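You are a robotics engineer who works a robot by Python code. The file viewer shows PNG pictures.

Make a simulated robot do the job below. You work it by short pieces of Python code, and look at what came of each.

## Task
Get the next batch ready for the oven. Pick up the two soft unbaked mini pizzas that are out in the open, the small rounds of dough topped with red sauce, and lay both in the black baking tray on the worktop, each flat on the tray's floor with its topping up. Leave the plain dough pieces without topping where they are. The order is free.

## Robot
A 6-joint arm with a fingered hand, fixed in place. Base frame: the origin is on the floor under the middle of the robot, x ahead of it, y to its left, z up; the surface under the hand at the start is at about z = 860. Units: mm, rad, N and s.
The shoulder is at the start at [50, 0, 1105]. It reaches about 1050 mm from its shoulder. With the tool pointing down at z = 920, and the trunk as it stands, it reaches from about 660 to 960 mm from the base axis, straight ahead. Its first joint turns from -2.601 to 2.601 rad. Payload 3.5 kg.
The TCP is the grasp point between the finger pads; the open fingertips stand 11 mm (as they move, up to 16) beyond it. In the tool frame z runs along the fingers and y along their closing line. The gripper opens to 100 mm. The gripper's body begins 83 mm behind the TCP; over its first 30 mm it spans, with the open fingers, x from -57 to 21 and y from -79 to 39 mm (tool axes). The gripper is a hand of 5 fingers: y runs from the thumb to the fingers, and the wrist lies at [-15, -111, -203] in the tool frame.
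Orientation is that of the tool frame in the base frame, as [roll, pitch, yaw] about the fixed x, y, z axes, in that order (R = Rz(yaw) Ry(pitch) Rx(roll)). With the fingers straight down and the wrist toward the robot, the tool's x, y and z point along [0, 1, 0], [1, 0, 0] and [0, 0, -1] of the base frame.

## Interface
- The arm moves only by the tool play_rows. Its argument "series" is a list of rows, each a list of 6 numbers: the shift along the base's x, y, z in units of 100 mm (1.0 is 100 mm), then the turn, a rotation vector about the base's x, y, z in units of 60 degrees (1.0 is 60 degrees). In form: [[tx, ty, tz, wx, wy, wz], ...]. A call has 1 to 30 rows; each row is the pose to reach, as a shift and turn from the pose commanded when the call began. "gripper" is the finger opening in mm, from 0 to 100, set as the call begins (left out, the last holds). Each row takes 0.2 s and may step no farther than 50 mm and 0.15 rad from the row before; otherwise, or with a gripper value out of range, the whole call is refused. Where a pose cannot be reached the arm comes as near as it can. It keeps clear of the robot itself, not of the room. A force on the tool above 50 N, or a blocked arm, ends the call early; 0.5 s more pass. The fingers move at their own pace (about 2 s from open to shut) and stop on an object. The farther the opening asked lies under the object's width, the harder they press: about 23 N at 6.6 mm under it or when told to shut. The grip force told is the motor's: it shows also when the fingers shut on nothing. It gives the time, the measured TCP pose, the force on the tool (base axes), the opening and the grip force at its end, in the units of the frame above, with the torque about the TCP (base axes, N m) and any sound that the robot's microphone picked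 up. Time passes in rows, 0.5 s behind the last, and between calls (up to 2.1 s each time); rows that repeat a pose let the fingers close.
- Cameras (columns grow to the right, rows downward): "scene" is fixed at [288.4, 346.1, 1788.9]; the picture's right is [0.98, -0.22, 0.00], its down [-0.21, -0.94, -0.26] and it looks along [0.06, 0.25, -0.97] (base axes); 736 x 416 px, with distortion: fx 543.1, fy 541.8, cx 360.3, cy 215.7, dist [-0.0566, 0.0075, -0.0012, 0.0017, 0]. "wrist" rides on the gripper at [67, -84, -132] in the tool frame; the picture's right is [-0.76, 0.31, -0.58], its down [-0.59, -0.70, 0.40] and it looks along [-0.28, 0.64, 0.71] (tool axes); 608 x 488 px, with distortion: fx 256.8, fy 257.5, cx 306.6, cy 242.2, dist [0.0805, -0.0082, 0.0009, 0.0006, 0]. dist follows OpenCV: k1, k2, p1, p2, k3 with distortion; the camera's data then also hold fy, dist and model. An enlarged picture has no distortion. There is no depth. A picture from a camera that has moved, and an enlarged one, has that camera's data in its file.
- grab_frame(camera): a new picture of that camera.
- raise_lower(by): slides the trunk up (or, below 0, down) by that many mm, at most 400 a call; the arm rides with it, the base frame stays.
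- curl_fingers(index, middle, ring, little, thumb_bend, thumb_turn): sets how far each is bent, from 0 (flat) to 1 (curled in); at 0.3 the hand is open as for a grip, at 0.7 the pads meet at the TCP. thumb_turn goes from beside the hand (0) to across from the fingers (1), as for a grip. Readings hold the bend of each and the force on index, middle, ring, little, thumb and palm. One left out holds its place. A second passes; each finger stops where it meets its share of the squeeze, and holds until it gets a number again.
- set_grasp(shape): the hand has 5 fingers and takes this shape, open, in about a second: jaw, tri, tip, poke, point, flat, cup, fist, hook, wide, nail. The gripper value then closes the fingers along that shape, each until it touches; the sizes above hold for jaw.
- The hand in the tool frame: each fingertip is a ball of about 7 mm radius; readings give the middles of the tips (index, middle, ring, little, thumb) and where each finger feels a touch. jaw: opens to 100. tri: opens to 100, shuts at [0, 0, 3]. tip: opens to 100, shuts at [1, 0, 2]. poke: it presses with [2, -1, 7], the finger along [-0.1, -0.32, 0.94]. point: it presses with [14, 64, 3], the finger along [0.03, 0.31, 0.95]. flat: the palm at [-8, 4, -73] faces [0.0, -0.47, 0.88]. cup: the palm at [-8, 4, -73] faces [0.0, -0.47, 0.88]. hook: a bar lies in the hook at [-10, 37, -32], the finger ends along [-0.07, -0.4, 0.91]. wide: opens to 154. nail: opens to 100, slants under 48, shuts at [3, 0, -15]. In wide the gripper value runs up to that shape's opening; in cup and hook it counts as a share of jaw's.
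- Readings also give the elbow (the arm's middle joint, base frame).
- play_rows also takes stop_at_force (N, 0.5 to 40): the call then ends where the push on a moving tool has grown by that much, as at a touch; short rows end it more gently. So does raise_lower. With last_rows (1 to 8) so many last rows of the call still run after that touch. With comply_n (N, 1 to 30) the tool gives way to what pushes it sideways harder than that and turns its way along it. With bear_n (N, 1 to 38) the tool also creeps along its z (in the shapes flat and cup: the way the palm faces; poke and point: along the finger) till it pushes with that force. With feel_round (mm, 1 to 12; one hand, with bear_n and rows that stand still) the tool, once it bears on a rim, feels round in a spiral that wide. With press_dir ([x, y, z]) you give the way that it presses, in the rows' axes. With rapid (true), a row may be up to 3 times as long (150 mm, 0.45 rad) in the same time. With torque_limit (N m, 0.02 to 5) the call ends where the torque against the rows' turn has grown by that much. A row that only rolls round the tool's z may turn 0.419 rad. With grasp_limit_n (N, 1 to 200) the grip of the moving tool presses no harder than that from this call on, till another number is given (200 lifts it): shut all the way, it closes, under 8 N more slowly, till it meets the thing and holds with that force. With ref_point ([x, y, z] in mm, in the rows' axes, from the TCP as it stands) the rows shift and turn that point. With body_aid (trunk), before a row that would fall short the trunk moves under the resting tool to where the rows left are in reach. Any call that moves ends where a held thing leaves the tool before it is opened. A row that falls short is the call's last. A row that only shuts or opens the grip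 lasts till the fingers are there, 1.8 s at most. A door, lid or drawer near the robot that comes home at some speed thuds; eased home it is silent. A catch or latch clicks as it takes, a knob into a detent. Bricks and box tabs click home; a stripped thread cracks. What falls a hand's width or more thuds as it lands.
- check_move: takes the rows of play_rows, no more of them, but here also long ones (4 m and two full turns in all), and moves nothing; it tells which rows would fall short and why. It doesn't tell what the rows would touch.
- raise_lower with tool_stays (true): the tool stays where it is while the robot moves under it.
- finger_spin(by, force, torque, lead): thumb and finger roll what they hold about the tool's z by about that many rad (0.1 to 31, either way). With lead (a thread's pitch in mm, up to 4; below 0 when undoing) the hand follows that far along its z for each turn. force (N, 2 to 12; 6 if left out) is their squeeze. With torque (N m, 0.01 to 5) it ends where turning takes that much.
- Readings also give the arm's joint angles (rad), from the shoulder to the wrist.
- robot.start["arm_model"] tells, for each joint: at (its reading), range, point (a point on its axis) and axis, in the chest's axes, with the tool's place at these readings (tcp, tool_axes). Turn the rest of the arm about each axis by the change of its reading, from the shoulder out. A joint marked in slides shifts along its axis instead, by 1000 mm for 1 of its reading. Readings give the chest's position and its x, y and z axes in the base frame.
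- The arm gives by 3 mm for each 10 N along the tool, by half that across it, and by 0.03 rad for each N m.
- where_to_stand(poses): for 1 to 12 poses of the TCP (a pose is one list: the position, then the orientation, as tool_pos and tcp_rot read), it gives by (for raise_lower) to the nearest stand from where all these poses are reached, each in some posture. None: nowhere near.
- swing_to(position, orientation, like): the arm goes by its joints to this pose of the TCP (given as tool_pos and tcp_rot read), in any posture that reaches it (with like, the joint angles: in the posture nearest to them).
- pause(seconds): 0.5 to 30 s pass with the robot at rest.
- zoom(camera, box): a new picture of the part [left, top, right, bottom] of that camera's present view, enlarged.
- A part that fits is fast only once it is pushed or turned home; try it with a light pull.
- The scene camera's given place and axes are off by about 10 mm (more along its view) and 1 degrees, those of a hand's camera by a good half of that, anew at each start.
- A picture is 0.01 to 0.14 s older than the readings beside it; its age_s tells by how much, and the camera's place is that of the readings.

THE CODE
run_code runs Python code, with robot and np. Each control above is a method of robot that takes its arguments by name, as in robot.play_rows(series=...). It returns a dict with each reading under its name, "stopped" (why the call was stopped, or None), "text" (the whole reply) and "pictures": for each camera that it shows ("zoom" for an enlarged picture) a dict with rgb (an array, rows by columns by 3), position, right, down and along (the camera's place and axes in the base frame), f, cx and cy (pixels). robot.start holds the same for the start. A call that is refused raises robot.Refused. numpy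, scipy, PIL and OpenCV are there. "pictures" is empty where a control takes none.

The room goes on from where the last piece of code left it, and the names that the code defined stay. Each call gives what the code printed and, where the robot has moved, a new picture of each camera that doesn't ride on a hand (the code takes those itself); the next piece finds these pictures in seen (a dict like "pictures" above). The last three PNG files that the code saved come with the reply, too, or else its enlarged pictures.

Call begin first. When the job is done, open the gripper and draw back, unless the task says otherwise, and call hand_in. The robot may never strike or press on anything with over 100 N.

Request:
begin()

```text
The code runs in /workdir/runs/start0.
time: 0.0
tool_pos: [19.8, 536.1, 1098.5]
tcp_rot: [3.141, 0.003, 1.571]
wrist_force: [-0.4, 0.0, -0.5]
ft_torque: [-0.01, -0.01, -0.03]
opening: 99.9
gripper_force: 0.1
shape: jaw
bend: [0.3, 0.3, 0.3, 0.3, 0.3, 0.98]
finger forces: [0.0, 0.0, 0.1, 0.0, 0.0, 0.1]
fingertips: [[5.7, 55.0, -0.1], [-11.2, 57.2, 3.7], [-29.4, 57.0, -0.1], [-42.8, 52.9, -20.7], [-0.1, -57.8, 3.1]]
joint angles: [-1.836, 1.923, 0.0, 0.094, -0.696, -2.009, 1.559]
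elbow: [-68.3, 432.8, 1266.7]
trunk travel left (down, up): [-600.0, 110.0]
chest position: [-1.7, 1.8, 1105.8]
chest axes: [[1.0, 0.0, 0.0009], [0.0, 1.0, -0.0019], [-0.0009, 0.0019, 1.0]]
at 0 s; pictures: scene
```

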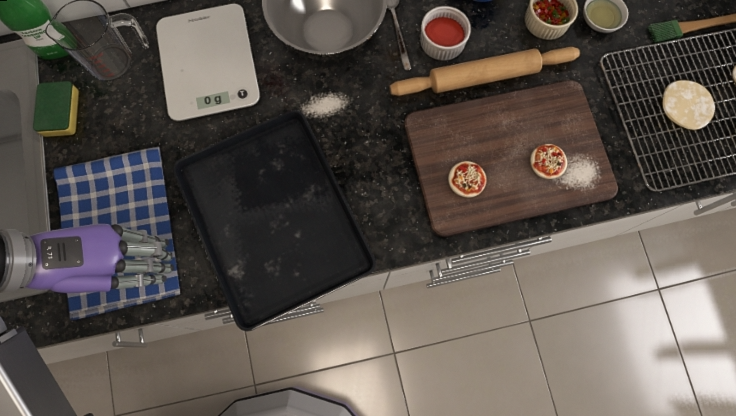

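```python
import pprint
s=robot.start
for k,v in s.items():
    if k not in('pictures','text'):
        print(k, v)
for k,p in s['pictures'].items():
    print(k,{a:b for a,b in p.items() if a!='rgb'})
from PIL import Image
w=robot.grab_frame(camera='wrist')
p=w['pictures']['wrist']
print({a:b for a,b in p.items() if a!='rgb'})
Image.fromarray(p['rgb']).save('w0.png')
z=robot.zoom(camera='scene',box=[400,70,640,250])
Image.fromarray(z['pictures']['zoom']['rgb']).save('z0.png')
print({a:b for a,b in z['pictures']['zoom'].items() if a!='rgb'},z['pictures']['zoom']['rgb'].shape)
z=robot.zoom(camera='scene',box=[130,90,430,350])
Image.fromarray(z['pictures']['zoom']['rgb']).save('z1.png')
```

```text
stopped None
time 0.0
tool_pos [19.8, 536.1, 1098.5]
tcp_rot [3.141, 0.003, 1.571]
wrist_force [-0.4, 0.0, -0.5]
ft_torque [-0.01, -0.01, -0.03]
opening 99.9
gripper_force 0.1
shape jaw
bend [0.3, 0.3, 0.3, 0.3, 0.3, 0.98]
finger forces [0.0, 0.0, 0.1, 0.0, 0.0, 0.1]
fingertips [[5.7, 55.0, -0.1], [-11.2, 57.2, 3.7], [-29.4, 57.0, -0.1], [-42.8, 52.9, -20.7], [-0.1, -57.8, 3.1]]
joint angles [-1.836, 1.923, 0.0, 0.094, -0.696, -2.009, 1.559]
elbow [-68.3, 432.8, 1266.7]
trunk travel left (down, up) [-600.0, 110.0]
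chest position [-1.7, 1.8, 1105.8]
chest axes [[1.0, 0.0, 0.0009], [0.0, 1.0, -0.0019], [-0.0009, 0.0019, 1.0]]
arm_model {'at': [-1.83661, 1.92353, 0.0, 0.09442, -0.69621, -2.00818, 1.5591], 'range': [[-2.56563, 2.56563], [0.66323, 2.40855], [0.0, 0.0], [0.0, 0.33161], [-2.86234, 2.86234], [-2.00713, 2.00713], [-3.00197, 3.00197]], 'point': [[50.8, -1.9, -129.7], [51.0, -2.1, 0.3], [-37.7, 323.6, 125.3], [-65.8, 427.1, 165.1], [-65.8, 427.1, 165.1], [-90.4, 517.5, 199.8], [-51.4, 517.7, 147.9]], 'axis': [[-0.0009, 0.0019, -1.0], [0.9649, 0.2626, -0.0003], [0.0, 0.0, 0.0], [-0.2462, 0.9048, 0.3474], [-0.2462, 0.9048, 0.3474], [0.7991, -0.0134, 0.6011], [0.6011, 0.0023, -0.7991]], 'slides': [False, False, False, True, False, False, False], 'tcp': [20.6, 533.1, -3.2], 'tool_axes': [[-0.0001, 1.0, 0.0028], [1.0, 0.0001, -0.0008], [-0.0008, 0.0028, -1.0]]}
scene {'position': array([ 288.4,  346.1, 1788.9]), 'right': array([ 0.9764, -0.2158,  0.    ]), 'down': array([-0.2086, -0.9441, -0.2552]), 'along': array([ 0.0551,  0.2492, -0.9669]), 'f': 543.1, 'cx': 360.3, 'cy': 215.7, 'fy': 541.8, 'dist': array([-0.0566,  0.0075, -0.0012,  0.0017,  0.    ]), 'model': 'radial', 'age_s': 0.103}
wrist {'position': array([ -66.7,  604.4, 1231.1]), 'right': array([ 0.3067, -0.7555,  0.5788]), 'down': array([-0.7025, -0.5901, -0.3979]), 'along': array([ 0.6422, -0.2846, -0.7118]), 'f': 256.8, 'cx': 306.6, 'cy': 242.2, 'fy': 257.5, 'dist': array([ 0.0805, -0.0082,  0.0009,  0.0006,  0.    ]), 'model': 'radial', 'age_s': 0.036}
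{'position': array([ -66.7,  604.4, 1231.1]), 'right': array([ 0.3067, -0.7555,  0.5788]), 'down': array([-0.7025, -0.5901, -0.3979]), 'along': array([ 0.6422, -0.2846, -0.7118]), 'f': 256.8, 'cx': 306.6, 'cy': 242.2, 'fy': 257.5, 'dist': array([ 0.0805, -0.0082,  0.0009,  0.0006,  0.    ]), 'model': 'radial', 'age_s': 0.036}
{'position': array([ 288.4,  346.1, 1788.9]), 'right': array([ 0.9764, -0.2158,  0.    ]), 'down': array([-0.2086, -0.9441, -0.2552]), 'along': array([ 0.0551,  0.2492, -0.9669]), 'f': 1232.3, 'cx': 0.6, 'cy': 336.4, 'age_s': 0.103} (416, 736, 3)
at 0 s; pictures: w0.png, z0.png, z1.png
```

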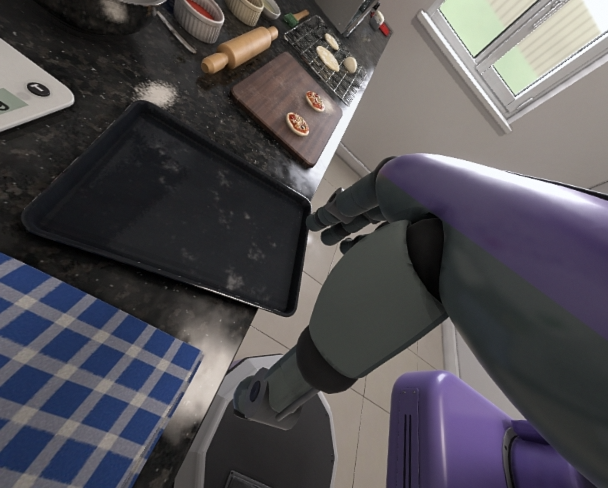

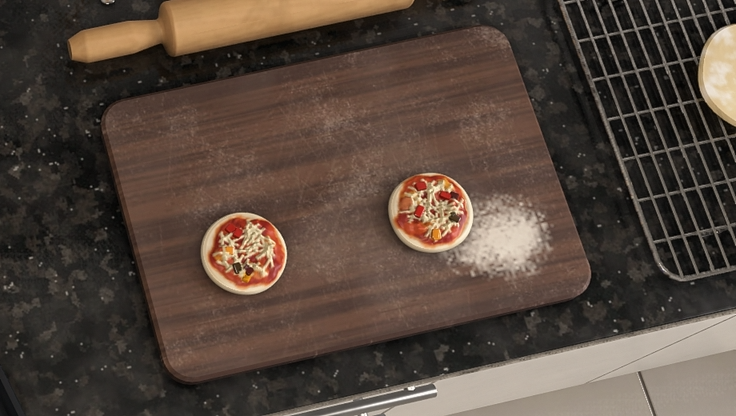

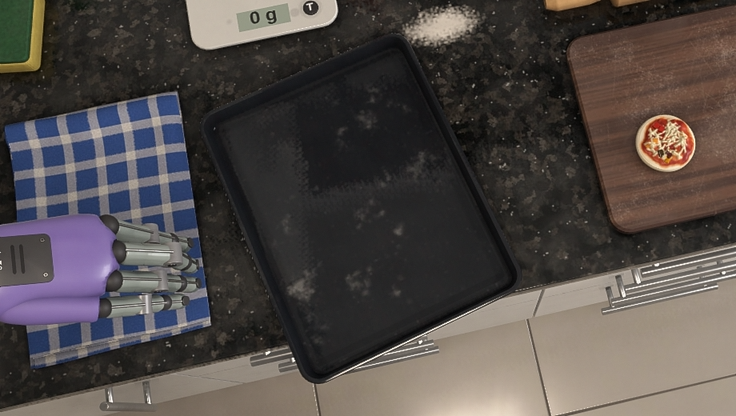

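```python
import cv2
from scipy.spatial.transform import Rotation as Rot
def ray(p,u,v):
    if 'dist' in p and p.get('dist') is not None:
        K=np.array([[p['f'],0,p['cx']],[0,p.get('fy',p['f']),p['cy']],[0,0,1]])
        x,y=cv2.undistortPoints(np.array([[[u,v]]],float),K,np.array(p['dist'],float))[0,0]
    else:
        x,y=(u-p['cx'])/p['f'],(v-p['cy'])/p.get('fy',p['f'])
    d=x*np.array(p['right'])+y*np.array(p['down'])+np.array(p['along'])
    return np.array(p['position'],float),d/np.linalg.norm(d)
def hit(p,u,v,z):
    o,d=ray(p,u,v); return o+d*(z-o[2])/d[2]
def proj(p,X):
    X=np.atleast_2d(np.array(X,float))-np.array(p['position'])
    c=np.stack([X@np.array(p['right']),X@np.array(p['down']),X@np.array(p['along'])],1)
    K=np.array([[p['f'],0,p['cx']],[0,p.get('fy',p['f']),p['cy']],[0,0,1]])
    d=np.array(p['dist'],float) if p.get('dist') is not None else np.zeros(5)
    return cv2.projectPoints(c,np.zeros(3),np.zeros(3),K,d)[0][:,0]
def tri(rays):
    A=np.zeros((3,3));b=np.zeros(3)
    for o,d in rays:
        M=np.eye(3)-np.outer(d,d);A+=M;b+=M@o
    X=np.linalg.solve(A,b)
    return X,[np.linalg.norm(np.cross(X-o,d)) for o,d in rays]
np.set_printoptions(precision=1,suppress=True)
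S=robot.start['pictures']['scene']; W0=p
for n,uv in dict(p1=(467.5,179),p2=(548.5,161),b1=(405,114),b2=(580,79),b3=(620,196),b4=(436,238),t1=(175,162),t2=(300,110),t3=(376,268),t4=(243,333),e1=(60,343),e2=(400,268),e3=(700,198)).items():
    print(n,hit(S,*uv,860),hit(S,*uv,885))
print(tri([ray(S,467.5,179),ray(W0,298,124)]))
print(tri([ray(S,548.5,161),ray(W0,315,101)]))
print(hit(S,448,179,885)-hit(S,487,179,885))
Image.fromarray(robot.zoom(camera='scene',box=[420,130,600,215])['pictures']['zoom']['rgb']).save('z0.png')
Image.fromarray(robot.zoom(camera='wrist',box=[220,30,380,180])['pictures']['zoom']['rgb']).save('z1.png')
```

```text
p1 [544.9 610.8 860. ] [538.  603.6 885. ]
p2 [699.4 612.4 860. ] [688.4 605.2 885. ]
b1 [465.  759.4 860. ] [460.3 748.3 885. ]
b2 [810.7 759.7 860. ] [796.6 748.6 885. ]
b3 [806.9 520.1 860. ] [792.9 515.4 885. ]
b4 [462.  517.3 860. ] [457.3 512.7 885. ]
t1 [ 31.7 758.2 860. ] [ 38.6 747.1 885. ]
t2 [275.3 809.9 860. ] [275.7 797.4 885. ]
t3 [347.6 488.3 860. ] [346.  484.4 885. ]
t4 [104.2 428.1 860. ] [109.1 425.9 885. ]
e1 [-206.9  476.2  860. ] [-193.6  472.7  885. ]
e2 [388.  479.3 860. ] [385.3 475.7 885. ]
e3 [951.4 484.4 860. ] [933.6 480.6 885. ]
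(array([540.3, 607.4, 878.2]), [np.float64(1.783628834918829), np.float64(1.7836288349186273)])
(array([692.5, 609.1, 876.7]), [np.float64(1.4554354366953284), np.float64(1.4554354366954099)])
[-67.1  14.8   0. ]
at 0 s; pictures: z0.png, z1.png
```

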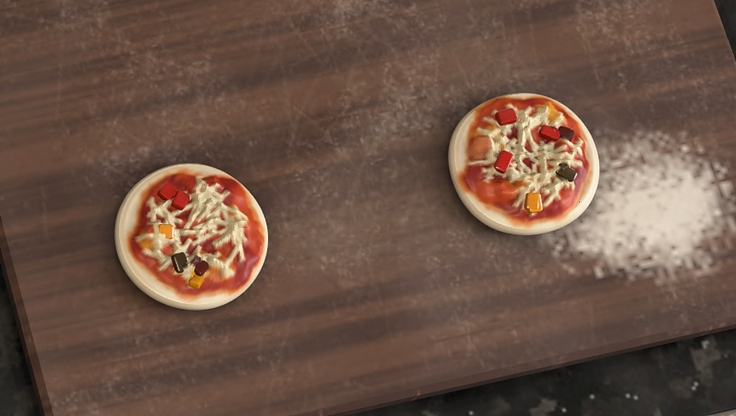

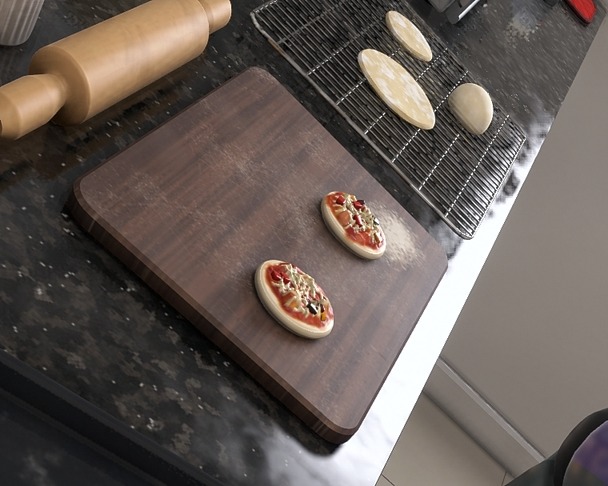

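```python
np.set_printoptions(precision=2,suppress=True)
last=robot.start
def Rof(r): return Rot.from_euler('xyz',r['tcp_rot'])
def Rdown(th): return Rot.from_euler('xyz',[np.pi,0,np.radians(th+90)])
def show(r,keys=('stopped','time','tool_pos','tcp_rot','wrist_force','ft_torque','opening','gripper_force','finger forces','fingertips')):
    print(' | '.join(f"{k}={r.get(k)}" for k in keys))
def rows_to(P,R,step=35,astep=0.1,frm=None):
    r=frm or last
    d=np.array(P,float)-np.array(r['tool_pos']); w=(R*Rof(r).inv()).as_rotvec() if R is not None else np.zeros(3)
    n=int(max(1,np.ceil(np.linalg.norm(d)/step),np.ceil(np.linalg.norm(w)/astep)))
    return [list(d*(i/n)/100)+list(w*(i/n)/(np.pi/3)) for i in range(1,n+1)]
def go(P,R=None,step=35,astep=0.1,**kw):
    global last
    rows=rows_to(P,R,step,astep)
    last=robot.play_rows(series=[[float(x) for x in q] for q in rows],**kw); show(last); return last
def pose(P,th): return [float(x) for x in P]+[float(np.pi),0.,float(np.radians(th+90))]
print(robot.where_to_stand(poses=[pose([540,607,880],51),pose([692,609,880],45),pose([540,607,1000],51),pose([692,609,1000],45),pose([176,683,865],75),pose([203,570,865],70),pose([203,570,980],70)])['text'])
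print(robot.check_move(series=[[float(x) for x in q] for q in rows_to([500,570,1040],Rdown(50))])['text'])
last=robot.set_grasp(shape='tri'); print(last['text'])
for g in (85,70,62,100):
    last=robot.play_rows(series=[[0]*6]*3,gripper=g); show(last,('opening','fingertips','bend'))
```

```text
by: None
every row is in reach
fingertips at the last pose, as now bent (base frame): [[531.0, 616.0, 1041.0], [545.0, 607.0, 1037.0], [558.0, 596.0, 1041.0], [567.0, 583.0, 1062.0], [463.0, 526.0, 1039.0]]
time: 0.9
tool_pos: [19.6, 536.0, 1098.7]
tcp_rot: [3.141, 0.003, 1.571]
wrist_force: [0.1, -0.2, 1.0]
ft_torque: [-0.03, -0.01, 0.01]
opening: 99.8
gripper_force: 0.0
shape: tri
bend: [0.31, 0.3, 0.9, 0.92, 0.29, 0.98]
finger forces: [0.1, 0.1, 0.0, 0.0, 0.1, 0.1]
fingertips: [[9.1, 55.0, -0.3], [-8.2, 57.3, 3.9], [-23.6, -15.7, -35.4], [-35.4, -14.0, -42.2], [-0.1, -57.8, 3.1]]
joint angles: [-1.838, 1.923, 0.0, 0.094, -0.696, -2.009, 1.559]
elbow: [-68.3, 432.8, 1266.7]
trunk travel left (down, up): [-600.0, 110.0]
chest position: [-1.7, 1.8, 1105.8]
chest axes: [[1.0, 0.0, 0.0009], [0.0, 1.0, -0.0019], [-0.0009, 0.0019, 1.0]]
opening=85.7 | fingertips=[[9.2, 49.2, 2.7], [-8.3, 49.8, 3.2], [-24.4, -17.3, -41.5], [-33.9, -16.1, -48.1], [0.3, -50.4, 2.5]] | bend=[0.36, 0.36, 0.93, 0.96, 0.36, 0.98]
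opening=69.9 | fingertips=[[9.6, 41.9, 4.0], [-9.5, 43.0, 4.2], [-24.4, -17.3, -41.5], [-32.2, -15.3, -49.3], [0.5, -43.7, 3.0]] | bend=[0.42, 0.42, 0.94, 0.96, 0.42, 0.99]
opening=62.4 | fingertips=[[8.0, 38.2, 3.8], [-9.4, 38.4, 3.4], [-23.1, -17.9, -41.2], [-32.2, -15.3, -49.3], [-0.3, -38.5, 3.2]] | bend=[0.45, 0.46, 0.94, 0.96, 0.46, 1.0]
opening=100.0 | fingertips=[[9.2, 54.6, 0.5], [-9.3, 56.9, 3.6], [-23.1, -17.9, -41.2], [-32.2, -15.3, -49.3], [-0.5, -57.5, 2.6]] | bend=[0.3, 0.3, 0.94, 0.96, 0.28, 0.98]
at 7 s; pictures: scene
```

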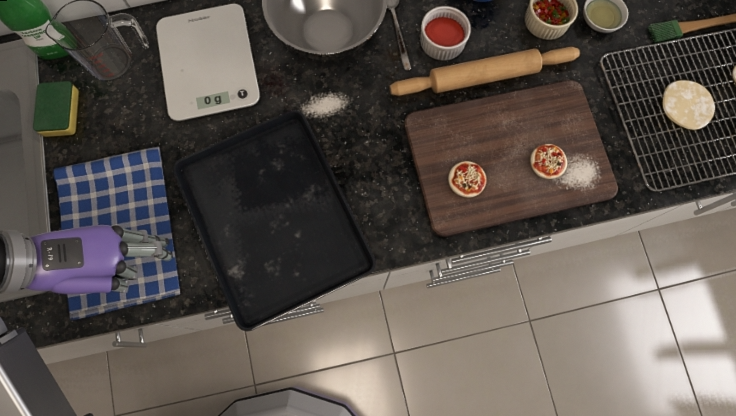

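```python
for P,th in [([540,607,880],51),([692,609,880],45),([540,607,1000],51),([692,609,1000],45),([176,683,865],75),([203,570,865],70),([203,570,980],70),([190,620,865],75),([240,620,865],75),([140,620,865],75)]:
    print(P,th,robot.where_to_stand(poses=[pose(P,th)])['text'],'|',robot.check_move(series=[[float(x) for x in q] for q in rows_to(P,Rdown(th),step=1000,astep=3)])['text'].split('fingertips')[0])
```

```text
[540, 607, 880] 51 by: 0.0 | every row is in reach

[692, 609, 880] 45 by: None | every row is in reach

[540, 607, 1000] 51 by: 100.0 | every row is in reach

[692, 609, 1000] 45 by: None | every row is in reach

[176, 683, 865] 75 by: 0.0 | every row is in reach

[203, 570, 865] 70 by: 100.0 | would fall short: row 1 (row 1: joint 3 at its end (1 is at the shoulder); short by 144.0 mm and 0.593 rad; the last pose is in reach with the trunk moved by 50.0 mm; with body_aid the robot looks for a place from which the rows are in reach)

[203, 570, 980] 70 by: 0.0 | would fall short: row 1 (row 1: joint 3 at its end (1 is at the shoulder); short by 74.0 mm and 0.419 rad; another posture of the arm reaches the last pose; with body_aid the robot looks for a place from which the rows are in reach)

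[190, 620, 865] 75 by: 0.0 | every row is in reach

[240, 620, 865] 75 by: 0.0 | every row is in reach

[140, 620, 865] 75 by: 0.0 | every row is in reach
at 7 s; pictures: scene
```

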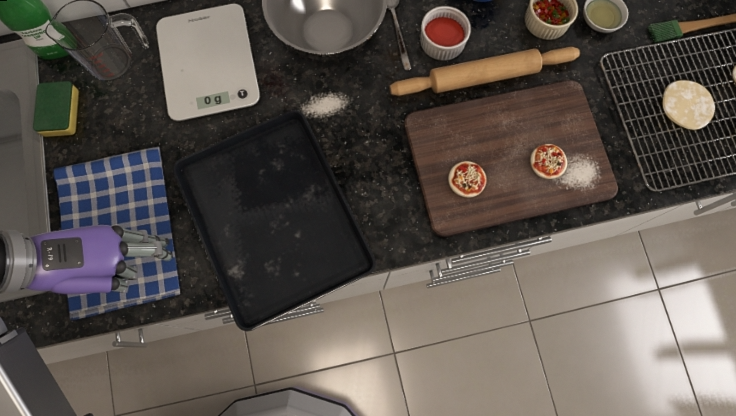

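```python
from scipy.optimize import least_squares
AM=robot.start['arm_model']
def fk(q,chest=np.array([-1.7,1.8,1105.8])):
    T=np.eye(4)
    for i in range(7):
        ax=np.array(AM['axis'][i]);d=q[i]-AM['at'][i];M=np.eye(4)
        if np.linalg.norm(ax)<.5: continue
        if AM['slides'][i]: M[:3,3]=ax*d*1000
        else:
            R=Rot.from_rotvec(ax/np.linalg.norm(ax)*d).as_matrix();pt=np.array(AM['point'][i]);M[:3,:3]=R;M[:3,3]=pt-R@pt
        T=T@M
    return T[:3,:3]@np.array(AM['tcp'])+T[:3,3]+chest, T[:3,:3]@np.array(AM['tool_axes']).T
def ik(P,R,q0=(-0.9,1.6,0,0.2,0,-1,0),dz=0):
    def f(q):
        p_,R_=fk(q); return np.r_[(p_+[0,0,dz]-P)/100,(Rot.from_matrix(R_)*R.inv()).as_rotvec(),q[2]]
    s=least_squares(f,q0); return s.x,s.cost
print(AM['range'])
for P,th in [([540,607,880],51),([692,609,880],45),([540,607,1000],51),([692,609,1000],45),([176,683,865],75),([203,570,865],70),([203,570,865],40),([190,620,865],75),([240,620,865],50),([140,620,865],50),([140,620,950],50),([500,570,1040],50)]:
    print(P,th,*ik(np.array(P),Rdown(th)))
```

```text
[[-2.56563, 2.56563], [0.66323, 2.40855], [0.0, 0.0], [0.0, 0.33161], [-2.86234, 2.86234], [-2.00713, 2.00713], [-3.00197, 3.00197]]
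[540, 607, 880] 51 [-0.87  1.54  0.    0.19  0.01 -0.89 -0.03] 1.9019531337004035e-21
[692, 609, 880] 45 [-0.74  1.54  0.    0.3   0.04 -0.9  -0.06] 2.7838318401167955e-27
[540, 607, 1000] 51 [-0.87  1.71  0.    0.2   0.01 -1.07 -0.02] 1.6788880569245877e-21
[692, 609, 1000] 45 [-0.74  1.69 -0.    0.3   0.03 -1.05 -0.06] 8.234385547700137e-27
[176, 683, 865] 75 [-1.38  1.5  -0.    0.1  -0.05 -0.86  0.09] 1.3587868042321893e-30
[203, 570, 865] 70 [-1.3   1.49 -0.    0.   -0.06 -0.85  0.1 ] 1.39611614212007e-29
[203, 570, 865] 40 [-1.41  1.49 -0.    0.02 -0.48 -1.03  0.87] 7.799182252511583e-25
[190, 620, 865] 75 [-1.33  1.5  -0.    0.05 -0.02 -0.85  0.02] 2.3448875982164126e-29
[240, 620, 865] 50 [-1.33  1.5   0.    0.06 -0.34 -0.93  0.58] 4.8672349494972505e-30
[140, 620, 865] 50 [-1.51  1.5  -0.    0.05 -0.44 -1.    0.79] 2.5676470468659174e-23
[140, 620, 950] 50 [-1.51  1.66 -0.    0.05 -0.41 -1.15  0.71] 4.774132378471485e-25
[500, 570, 1040] 50 [-0.88  1.79 -0.    0.15 -0.01 -1.14  0.01] 5.236554325442454e-29
at 7 s; pictures: none, as the robot has not moved
```

```python
def chk(P,R):
    t=robot.check_move(series=[[float(x) for x in q] for q in rows_to(P,R)])['text']; print(t.split('\nfingertips')[0]); return t.startswith('every')
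def wpic(name=None):
    p=robot.grab_frame(camera='wrist')['pictures']['wrist']
    if name: Image.fromarray(p['rgb']).resize((1216,976),Image.LANCZOS).save(name)
    return p
if chk([220,620,1060],Rdown(45)):
    go([220,620,1060],Rdown(45)); W1=wpic('w1.png')
    if chk([500,570,1000],Rdown(50)):
        go([500,570,1000],Rdown(50)); W2=wpic('w2.png'); print(last['joint angles'],last['chest position'])
```

```text
every row is in reach
stopped=None | time=9.3 | tool_pos=[219.2, 618.9, 1062.3] | tcp_rot=[3.141, -0.005, 2.352] | wrist_force=[0.4, 0.4, -0.4] | ft_torque=[-0.01, -0.01, -0.01] | opening=100.0 | gripper_force=0.0 | finger forces=[0.0, 0.0, 0.0, 0.0, 0.0, 0.0] | fingertips=[[8.3, 54.7, 0.1], [-9.3, 56.9, 3.6], [-23.1, -17.9, -41.2], [-32.2, -15.3, -49.3], [-0.5, -57.5, 2.6]]
every row is in reach
stopped=None | time=12.3 | tool_pos=[499.1, 572.3, 996.7] | tcp_rot=[-3.139, 0.005, 2.447] | wrist_force=[0.1, 0.1, -0.4] | ft_torque=[-0.03, -0.03, 0.01] | opening=100.0 | gripper_force=0.1 | finger forces=[0.1, 0.0, 0.1, 0.1, 0.0, 0.0] | fingertips=[[8.3, 54.7, 0.1], [-9.3, 56.9, 3.6], [-23.1, -17.9, -41.2], [-32.2, -15.3, -49.3], [-0.5, -57.5, 2.6]]
[-0.885, 1.726, 0.0, 0.143, -0.01, -1.08, 0.012] [-0.2, 2.8, 1104.4]
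at 12 s; pictures: scene, w1.png, w2.png
```

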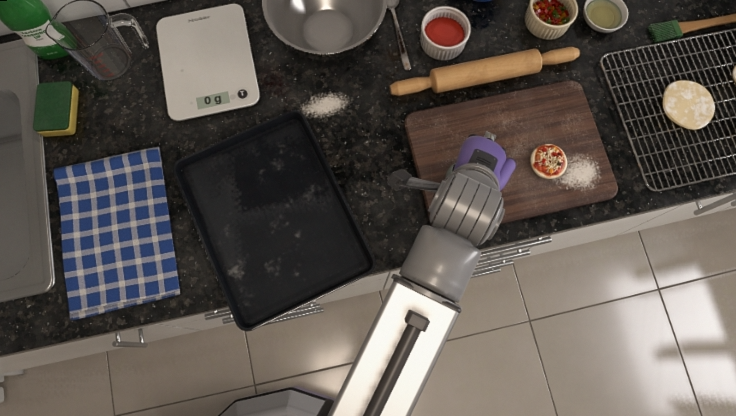

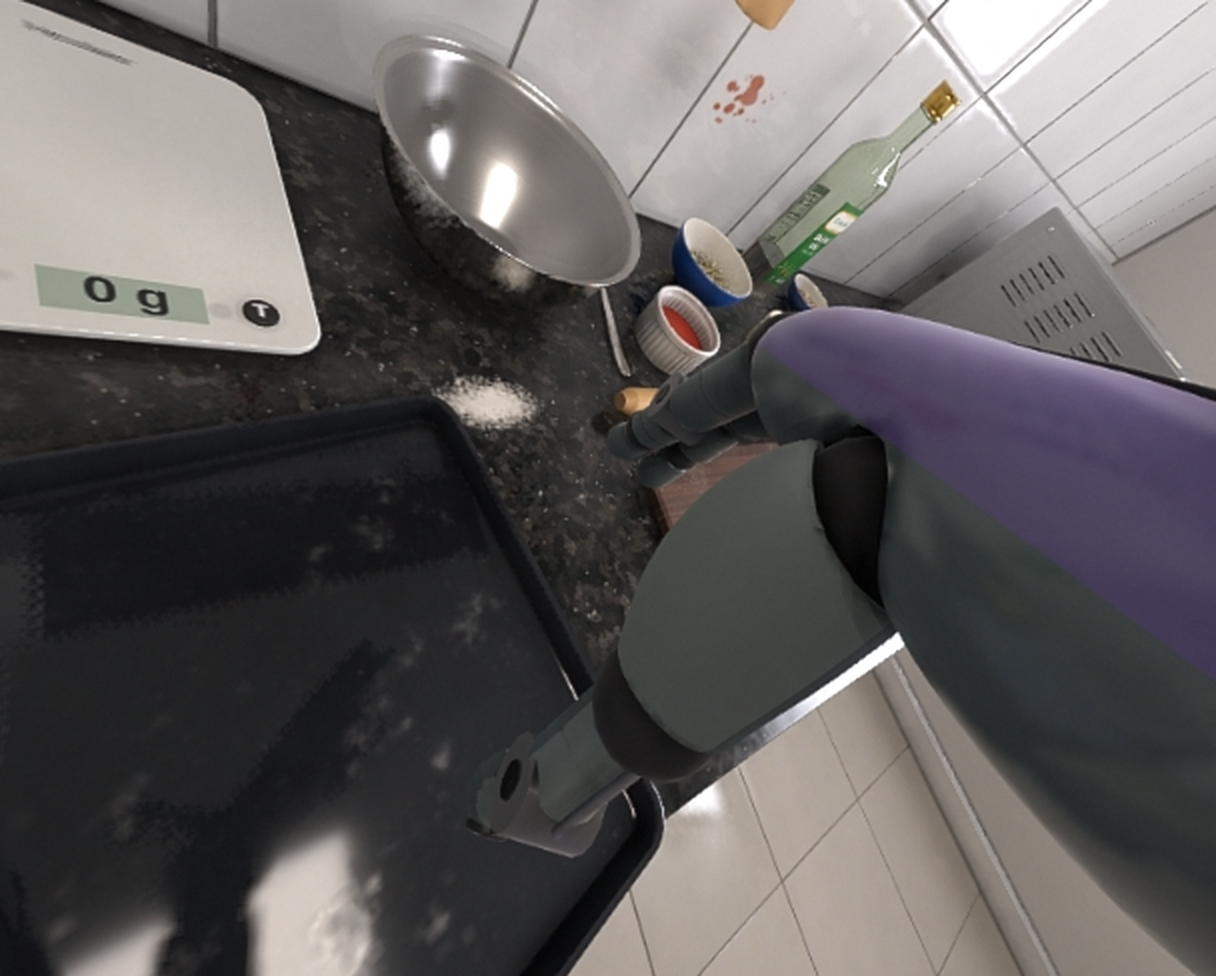

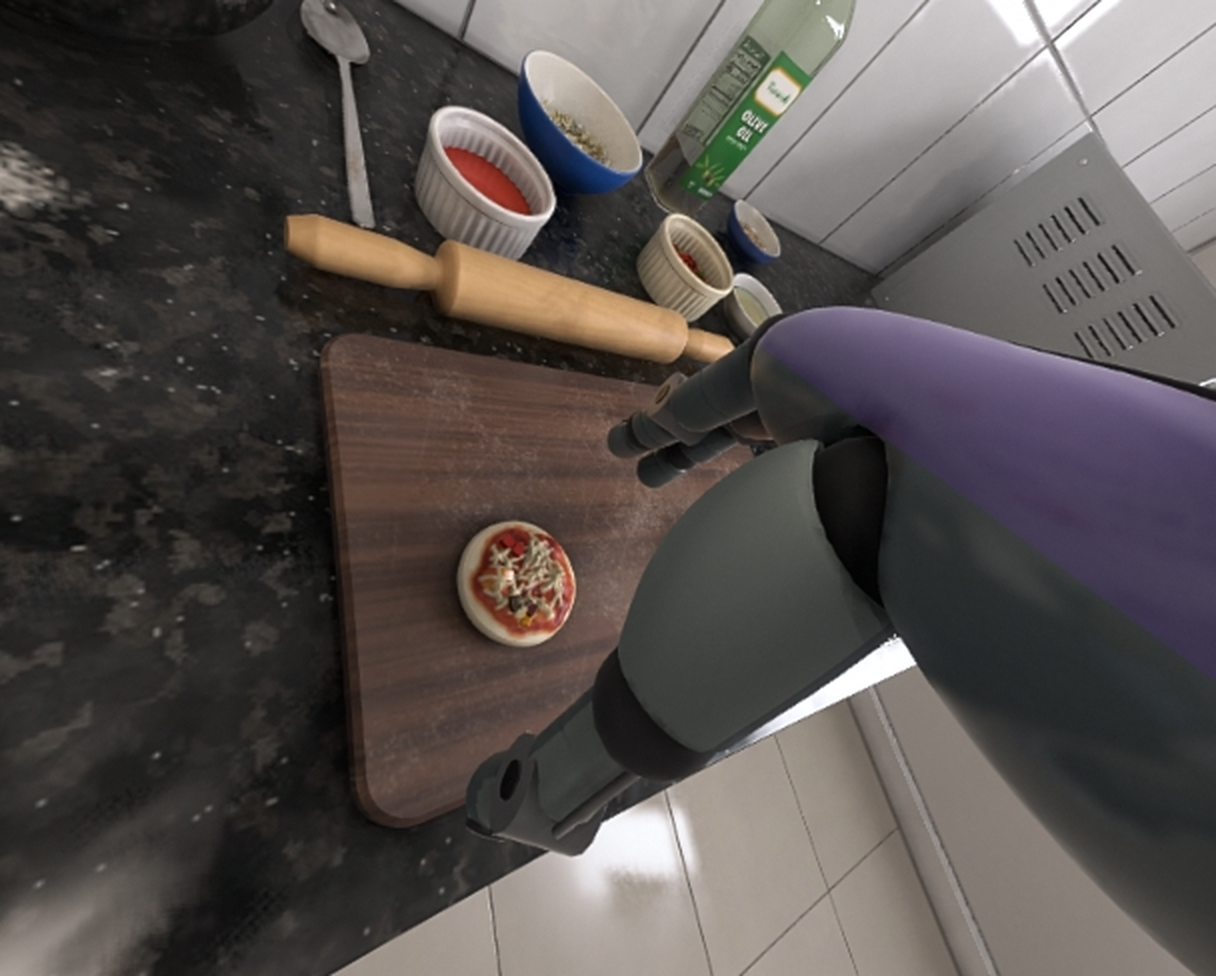

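```python
views=[]
def view(name,target,half=55):
    p=wpic(); uv=proj(p,target)[0]
    box=[int(max(0,uv[0]-half*608/488)),int(max(0,uv[1]-half)),int(min(608,uv[0]+half*608/488)),int(min(488,uv[1]+half))]
    z=robot.zoom(camera='wrist',box=box)['pictures']['zoom']
    views.append(dict(name=name,p=p,z=z,r=dict(last)))
    return z['rgb']
P1=np.array([540,607,878.])
ims=[view('a',P1)]
for n,P,th in [('b',[560,560,960],85),('c',[480,615,950],15),('d',[530,597,930],50)]:
    if chk(P,Rdown(th)):
        go(P,Rdown(th)); last=robot.pause(seconds=0.5); ims.append(view(n,P1,70))
print([i.shape for i in ims])
Image.fromarray(np.vstack([np.hstack(ims[:2]),np.hstack(ims[2:])])).save('m.png')
p=views[-1]['p']; im=cv2.resize(p['rgb'],None,fx=2,fy=2,interpolation=cv2.INTER_CUBIC)
for t in last['fingertips']:
    X=Rof(last).apply(t)+last['tool_pos']; uv=proj(p,X)[0]; d=np.linalg.norm(X-p['position'])
    cv2.circle(im,(int(uv[0]*2+.5),int(uv[1]*2+.5)),int(2*7*257/d),(0,255,0),1)
Image.fromarray(im).save('w3.png')
```

```text
every row is in reach
stopped=None | time=14.0 | tool_pos=[561.4, 560.0, 962.0] | tcp_rot=[3.141, -0.001, 3.057] | wrist_force=[-0.2, -0.1, -0.1] | ft_torque=[0.03, 0.01, -0.02] | opening=100.0 | gripper_force=0.1 | finger forces=[0.0, 0.0, 0.0, 0.0, 0.0, 0.0] | fingertips=[[8.3, 54.7, 0.1], [-9.3, 56.9, 3.6], [-23.1, -17.9, -41.2], [-32.2, -15.3, -49.3], [-0.5, -57.5, 2.6]]
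every row is in reach
stopped=None | time=17.5 | tool_pos=[479.6, 615.6, 948.8] | tcp_rot=[3.141, 0.003, 1.832] | wrist_force=[-0.2, 0.7, -0.7] | ft_torque=[0.0, 0.03, -0.01] | opening=100.0 | gripper_force=0.0 | finger forces=[0.0, 0.0, 0.0, 0.1, 0.1, 0.0] | fingertips=[[8.3, 54.7, 0.1], [-9.3, 56.9, 3.6], [-23.1, -17.9, -41.2], [-32.2, -15.3, -49.3], [-0.5, -57.5, 2.6]]
every row is in reach
stopped=None | time=19.8 | tool_pos=[530.8, 596.5, 930.7] | tcp_rot=[-3.138, -0.002, 2.441] | wrist_force=[0.6, 0.1, -0.1] | ft_torque=[-0.02, 0.0, -0.05] | opening=100.0 | gripper_force=0.1 | finger forces=[0.1, 0.0, 0.0, 0.0, 0.1, 0.0] | fingertips=[[8.3, 54.7, 0.1], [-9.3, 56.9, 3.6], [-23.1, -17.9, -41.2], [-32.2, -15.3, -49.3], [-0.5, -57.5, 2.6]]
[(486, 608, 3), (486, 608, 3), (486, 608, 3), (486, 608, 3)]
at 20 s; pictures: scene, m.png, w3.png
```

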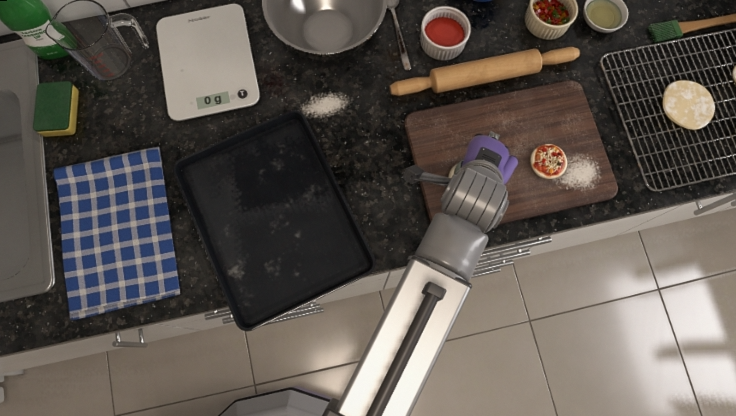

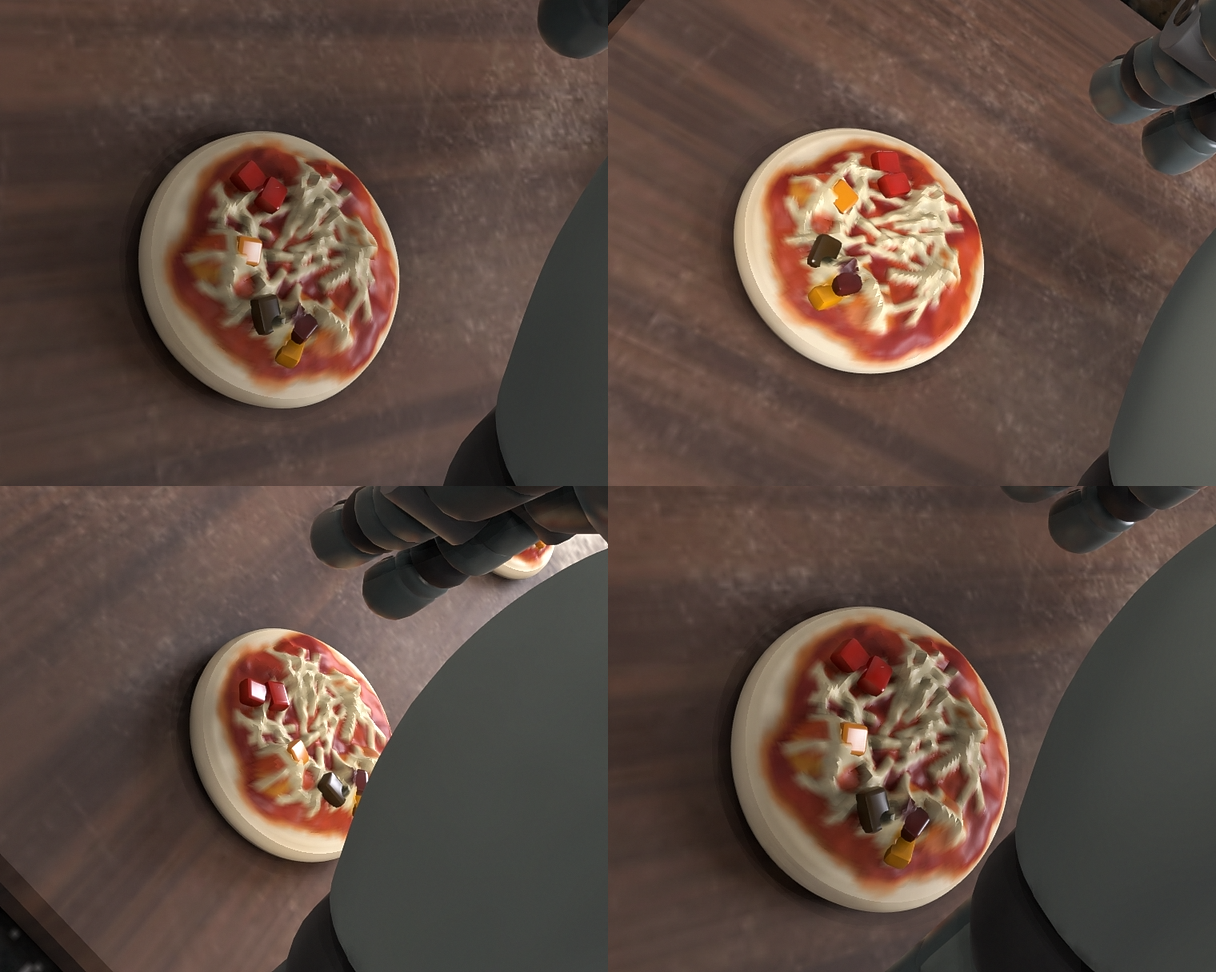

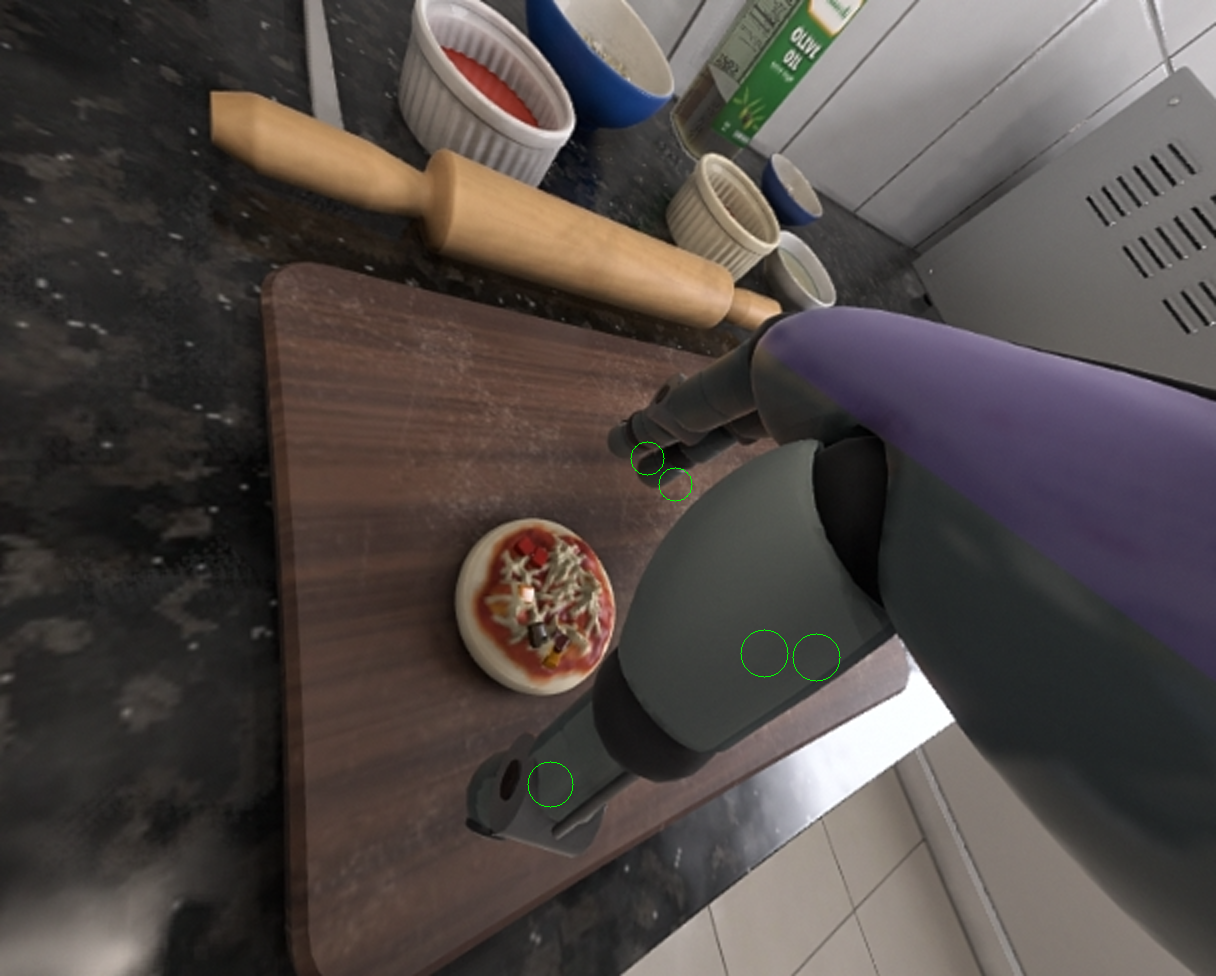

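```python
man={0:[(247,176),(272,194),(250,249),(265,313),(305,326),(289,353)],
1:[(886,161),(894,184),(845,195),(824,249),(847,283),(823,296)],
2:[(254,691),(277,694),(297,751),(333,789),None,None],
3:[(850,655),(875,675),(855,738),(873,808),(916,823),(899,852)]}
off={0:(0,0),1:(608,0),2:(0,486),3:(608,486)}
def camR(p): return np.stack([p['right'],p['down'],p['along']],1)
def corr(p,c):
    q=dict(p);R=camR(p);R2=R@Rot.from_rotvec(np.array(c[3:6])).as_matrix()
    q['position']=np.array(p['position'])+R@np.array(c[:3]);q['right'],q['down'],q['along']=R2.T; return q
tracks=[]
for j in range(6):
    tracks.append([(views[i]['z'],man[i][j][0]-off[i][0],man[i][j][1]-off[i][1]) for i in range(4) if man[i][j]])
for t in tracks: print(tri([ray(*o) for o in t]))
# SIFT
sift=cv2.SIFT_create(contrastThreshold=0.015)
pics=[W0,W1]+[v['p'] for v in views]
mask=np.ones((976,1216),np.uint8)*255
cv2.fillPoly(mask,[np.array([(595,430),(760,300),(900,295),(1216,385),(1216,976),(1150,976),(890,660),(600,870),(455,840),(465,750),(600,640),(640,520)])],0)
F=[]
for p in pics:
    g=cv2.resize(cv2.cvtColor(p['rgb'],cv2.COLOR_RGB2GRAY),None,fx=2,fy=2,interpolation=cv2.INTER_CUBIC)
    k,d=sift.detectAndCompute(g,mask);F.append(((np.array([a.pt for a in k])-0.5)/2,d))
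pairs=[]
for i in range(len(pics)):
    for j in range(i+1,len(pics)):
        m=cv2.BFMatcher().knnMatch(F[i][1],F[j][1],k=2);n=0
        for a,b in m:
            if a.distance<0.7*b.distance:
                o=[(pics[i],*F[i][0][a.queryIdx]),(pics[j],*F[j][0][a.trainIdx])]
                X,e=tri([ray(*x) for x in o])
                if e[0]<8 and 820<X[2]<1300 and 400<X[1]<1200: pairs.append(o);n+=1
        print(i,j,n,end='; ')
def prep(tr):
    out=[]
    for p,u,v in tr:
        o,d=ray(p,u,v);R=camR(p);out.append((o,R,np.linalg.solve(R,d)))
    return out
PT=[prep(t) for t in tracks];PP=[prep(t) for t in pairs]
O=np.array([[x[0] for x in t] for t in PP]);RR=np.array([[x[1] for x in t] for t in PP]);DD=np.array([[x[2] for x in t] for t in PP])
def res(c):
    Rc=Rot.from_rotvec(c[3:6]).as_matrix();r=[]
    for t in PT:
        rs=[(o+R@c[:3],R@Rc@d) for o,R,d in t];X,_=tri(rs)
        for o,d in rs: r+=list(np.cross(X-o,d)/np.linalg.norm(X-o)*257*2)
    o=O+RR@c[:3];d=np.einsum('nkij,nkj->nki',RR@Rc,DD)
    b=o[:,1]-o[:,0];n0=np.cross(b,d[:,0]);n0/=np.linalg.norm(n0,axis=1)[:,None];n1=np.cross(b,d[:,1]);n1/=np.linalg.norm(n1,axis=1)[:,None]
    e0=(n0*d[:,1]).sum(1);e1=(n1*d[:,0]).sum(1)
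    e=np.sign(e0)*np.abs(e0*e1)/np.sqrt(e0**2+e1**2+1e-18)*257
    return np.r_[r,e,c[:3]/8,c[3:6]/0.015]
s=least_squares(res,np.zeros(6),loss='soft_l1',f_scale=0.5,x_scale=[1,1,1,.005,.005,.005]);C=s.x
print('\n',C[:3],np.degrees(C[3:]),np.median(abs(res(np.zeros(6)))),np.median(abs(res(C))))
for t in tracks: print(tri([ray(corr(o[0],C),o[1],o[2]) for o in t]))
p=corr(views[-1]['p'],C)
for t in last['fingertips']: print(proj(p,Rof(last).apply(t)+last['tool_pos'])[0]*2)
```

```text
(array([525.63, 625.74, 884.55]), [np.float64(0.9394505569473406), np.float64(3.6895695446111136), np.float64(5.0128928732510545), np.float64(0.7784783331830786)])
(array([530.62, 620.46, 885.06]), [np.float64(0.6302167783899549), np.float64(3.948201669165787), np.float64(4.971734507785215), np.float64(0.7604107659518573)])
(array([519.76, 606.65, 889.43]), [np.float64(0.6336755619555361), np.float64(3.79819981741012), np.float64(4.908087663955102), np.float64(0.549132395676068)])
(array([521.8 , 591.73, 887.25]), [np.float64(0.6394821431161234), np.float64(3.9086291954515926), np.float64(5.003405130439783), np.float64(0.5200319644230101)])
(array([529.37, 585.91, 887.46]), [np.float64(1.3582651836026718), np.float64(2.609748492010357), np.float64(1.2522083724545612)])
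(array([525.93, 581.1 , 884.1 ]), [np.float64(1.13466118298227), np.float64(2.284470294932481), np.float64(1.151037805949145)])
0 1 58; 0 2 1; 0 3 4; 0 4 31; 0 5 4; 1 2 11; 1 3 23; 1 4 7; 1 5 3; 2 3 169; 2 4 130; 2 5 446; 3 4 24; 3 5 126; 4 5 106; 
 [ 29.41  -8.09 -11.12] [ 0.64 -0.39  0.13] 1.305402908230319 0.17303937536225988
(array([532.26, 621.1 , 926.44]), [np.float64(0.351886848045239), np.float64(0.4554195434482845), np.float64(0.24372159008424427), np.float64(0.20507770473588283)])
(array([536.92, 616.17, 926.94]), [np.float64(0.055432480227434834), np.float64(0.19562647444423034), np.float64(0.13374852347408775), np.float64(0.28792764861015546)])
(array([526.83, 603.2 , 931.01]), [np.float64(0.14395723434663515), np.float64(0.4973006692202716), np.float64(0.2918375561239521), np.float64(0.2709981203997918)])
(array([528.74, 589.33, 928.97]), [np.float64(0.22829827544361073), np.float64(0.3922453810199344), np.float64(0.17643524977765582), np.float64(0.02952778786037475)])
(array([537.34, 584.89, 929.13]), [np.float64(0.09668245022075782), np.float64(0.034440793787191705), np.float64(0.06266483305055699)])
(array([534.12, 580.41, 926.01]), [np.float64(0.20653317197002166), np.float64(0.2835798929095221), np.float64(0.0913713142537612)])
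[577.32 484.99]
[607.   508.99]
[650.06 675.2 ]
[695.93 678.67]
[448.78 800.43]
at 20 s; pictures: none, as the robot has not moved
```

```python
ims=[]
for n,P,R in [('e',[520,590,965],Rot.from_rotvec(np.radians(22)*np.array([np.sin(np.radians(50)),-np.cos(np.radians(50)),0]))*Rdown(50)),
              ('f',[540,590,965],Rot.from_rotvec(np.radians(-22)*np.array([np.cos(np.radians(50)),np.sin(np.radians(50)),0]))*Rdown(50))]:
    if chk(P,R):
        go(P,R); last=robot.pause(seconds=0.5); ims.append(view(n,[535,602,880],70))
Image.fromarray(np.hstack(ims)).save('m.png')
go([520,590,960],Rdown(50))
```

```text
every row is in reach
stopped=None | time=21.5 | tool_pos=[519.7, 589.0, 964.4] | tcp_rot=[2.753, -0.004, 2.446] | wrist_force=[-0.6, -0.1, -0.3] | ft_torque=[0.02, 0.02, -0.03] | opening=100.0 | gripper_force=0.1 | finger forces=[0.0, 0.1, 0.1, 0.0, 0.1, 0.0] | fingertips=[[8.3, 54.7, 0.1], [-9.3, 56.9, 3.6], [-23.1, -17.9, -41.2], [-32.2, -15.3, -49.3], [-0.5, -57.5, 2.6]]
every row is in reach
stopped=None | time=23.7 | tool_pos=[539.3, 589.7, 965.3] | tcp_rot=[3.141, 0.387, 2.441] | wrist_force=[0.2, 0.1, -0.2] | ft_torque=[0.03, -0.03, 0.01] | opening=100.0 | gripper_force=0.0 | finger forces=[0.0, 0.0, 0.0, 0.1, 0.1, 0.0] | fingertips=[[8.3, 54.7, 0.1], [-9.3, 56.9, 3.6], [-23.1, -17.9, -41.2], [-32.2, -15.3, -49.3], [-0.5, -57.5, 2.6]]
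stopped=None | time=25.5 | tool_pos=[521.1, 589.4, 959.4] | tcp_rot=[-3.135, 0.0, 2.445] | wrist_force=[-1.0, 0.2, -0.2] | ft_torque=[0.0, -0.01, -0.02] | opening=100.0 | gripper_force=0.0 | finger forces=[0.0, 0.0, 0.0, 0.0, 0.0, 0.1] | fingertips=[[8.3, 54.7, 0.1], [-9.3, 56.9, 3.6], [-23.1, -17.9, -41.2], [-32.2, -15.3, -49.3], [-0.5, -57.5, 2.6]]
at 25 s; pictures: scene, m.png
```

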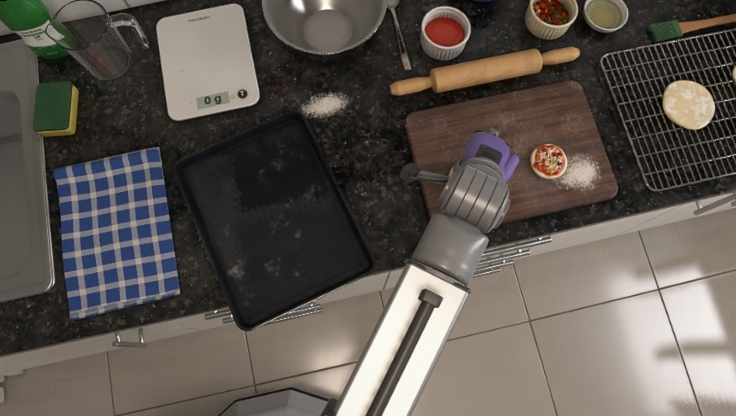

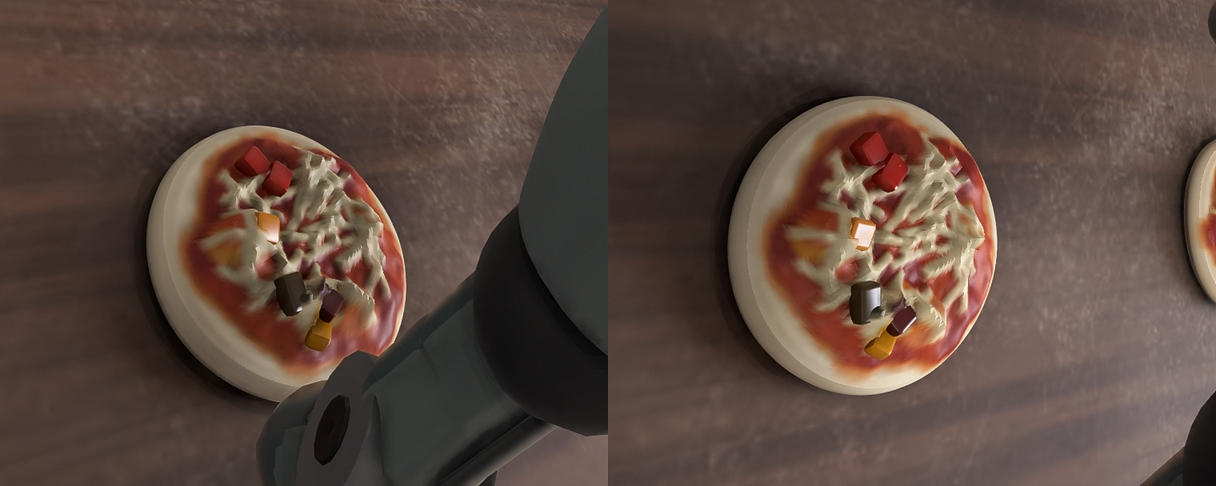

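```python
man[4]=[(253,161),(277,179),(267,226),(290,294),(331,304),(318,335)]; off[4]=(0,0)
man[5]=[(869,149),(890,173),(863,233),(865,302),(902,320),(879,346)]; off[5]=(608,0)
tracks=[[(views[i]['z'],man[i][j][0]-off[i][0],man[i][j][1]-off[i][1]) for i in range(6) if man[i][j]] for j in range(6)]
PT=[prep(t) for t in tracks]
n0=len(pics)
for v in views[4:]:
    pics.append(v['p'])
    g=cv2.resize(cv2.cvtColor(v['p']['rgb'],cv2.COLOR_RGB2GRAY),None,fx=2,fy=2,interpolation=cv2.INTER_CUBIC)
    k,d=sift.detectAndCompute(g,mask);F.append(((np.array([a.pt for a in k])-0.5)/2,d))
for j in range(n0,len(pics)):
    for i in range(j):
        for a,b in cv2.BFMatcher().knnMatch(F[i][1],F[j][1],k=2):
            if a.distance<0.7*b.distance:
                o=[(pics[i],*F[i][0][a.queryIdx]),(pics[j],*F[j][0][a.trainIdx])]
                X,e=tri([ray(*x) for x in o])
                if e[0]<8 and 820<X[2]<1300 and 400<X[1]<1200: pairs.append(o)
PP=[prep(t) for t in pairs]
O=np.array([[x[0] for x in t] for t in PP]);RR=np.array([[x[1] for x in t] for t in PP]);DD=np.array([[x[2] for x in t] for t in PP])
s=least_squares(res,np.zeros(6),loss='soft_l1',f_scale=0.5,x_scale=[1,1,1,.005,.005,.005]);C=s.x
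print(len(pairs),C[:3],np.degrees(C[3:]),np.median(abs(res(np.zeros(6)))),np.median(abs(res(C))))
for t in tracks: X,e=tri([ray(corr(o[0],C),o[1],o[2]) for o in t]);print(X,np.array(e))
p=corr(views[-1]['p'],C);r=views[-1]['r']
for t in r['fingertips']: print(proj(p,Rof(r).apply(t)+r['tool_pos'])[0]*2)
XX=np.array([tri([ray(corr(o[0],C),o[1],o[2]) for o in t])[0] for t in pairs])
b=(XX[:,0]>470)&(XX[:,0]<780)&(XX[:,1]>520)&(XX[:,1]<730)&(np.hypot(XX[:,0]-535,XX[:,1]-602)>42)
print('board',b.sum(),np.percentile(XX[b,2],[10,25,50,75,90]))
b=(XX[:,0]>360)&(XX[:,0]<440)&(XX[:,1]>500)&(XX[:,1]<780)
print('top',b.sum(),np.percentile(XX[b,2],[10,25,50,75,90]))
b=(np.hypot(XX[:,0]-535,XX[:,1]-602)<28)
print('pizza',b.sum(),np.percentile(XX[b,2],[10,25,50,75,90]))
```

```text
3087 [5.89 5.93 9.2 ] [ 0.2  -0.07  1.19] 1.504433413781349 0.384595937890775
[530.66 620.82 887.45] [0.51 0.53 0.53 0.76 0.83 0.24]
[535.38 615.62 887.79] [0.11 0.44 0.58 0.79 0.88 0.29]
[524.74 602.49 892.18] [0.25 0.74 0.48 0.6  0.74 0.34]
[526.48 588.19 889.74] [0.31 0.71 0.37 0.53 1.04 0.07]
[534.86 583.36 890.4 ] [0.27 0.24 0.45 0.74 0.08]
[531.32 578.73 887.37] [0.23 0.64 0.54 0.76 0.26]
[626.1  443.64]
[657.21 471.37]
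[744.95 643.97]
[801.  647.1]
[513.77 791.53]
board 1043 [873.37 874.27 875.58 879.3  883.79]
top 303 [858.45 859.62 861.76 866.6  870.19]
pizza 412 [883.97 886.27 887.69 889.64 891.53]
at 25 s; pictures: none, as the robot has not moved
```

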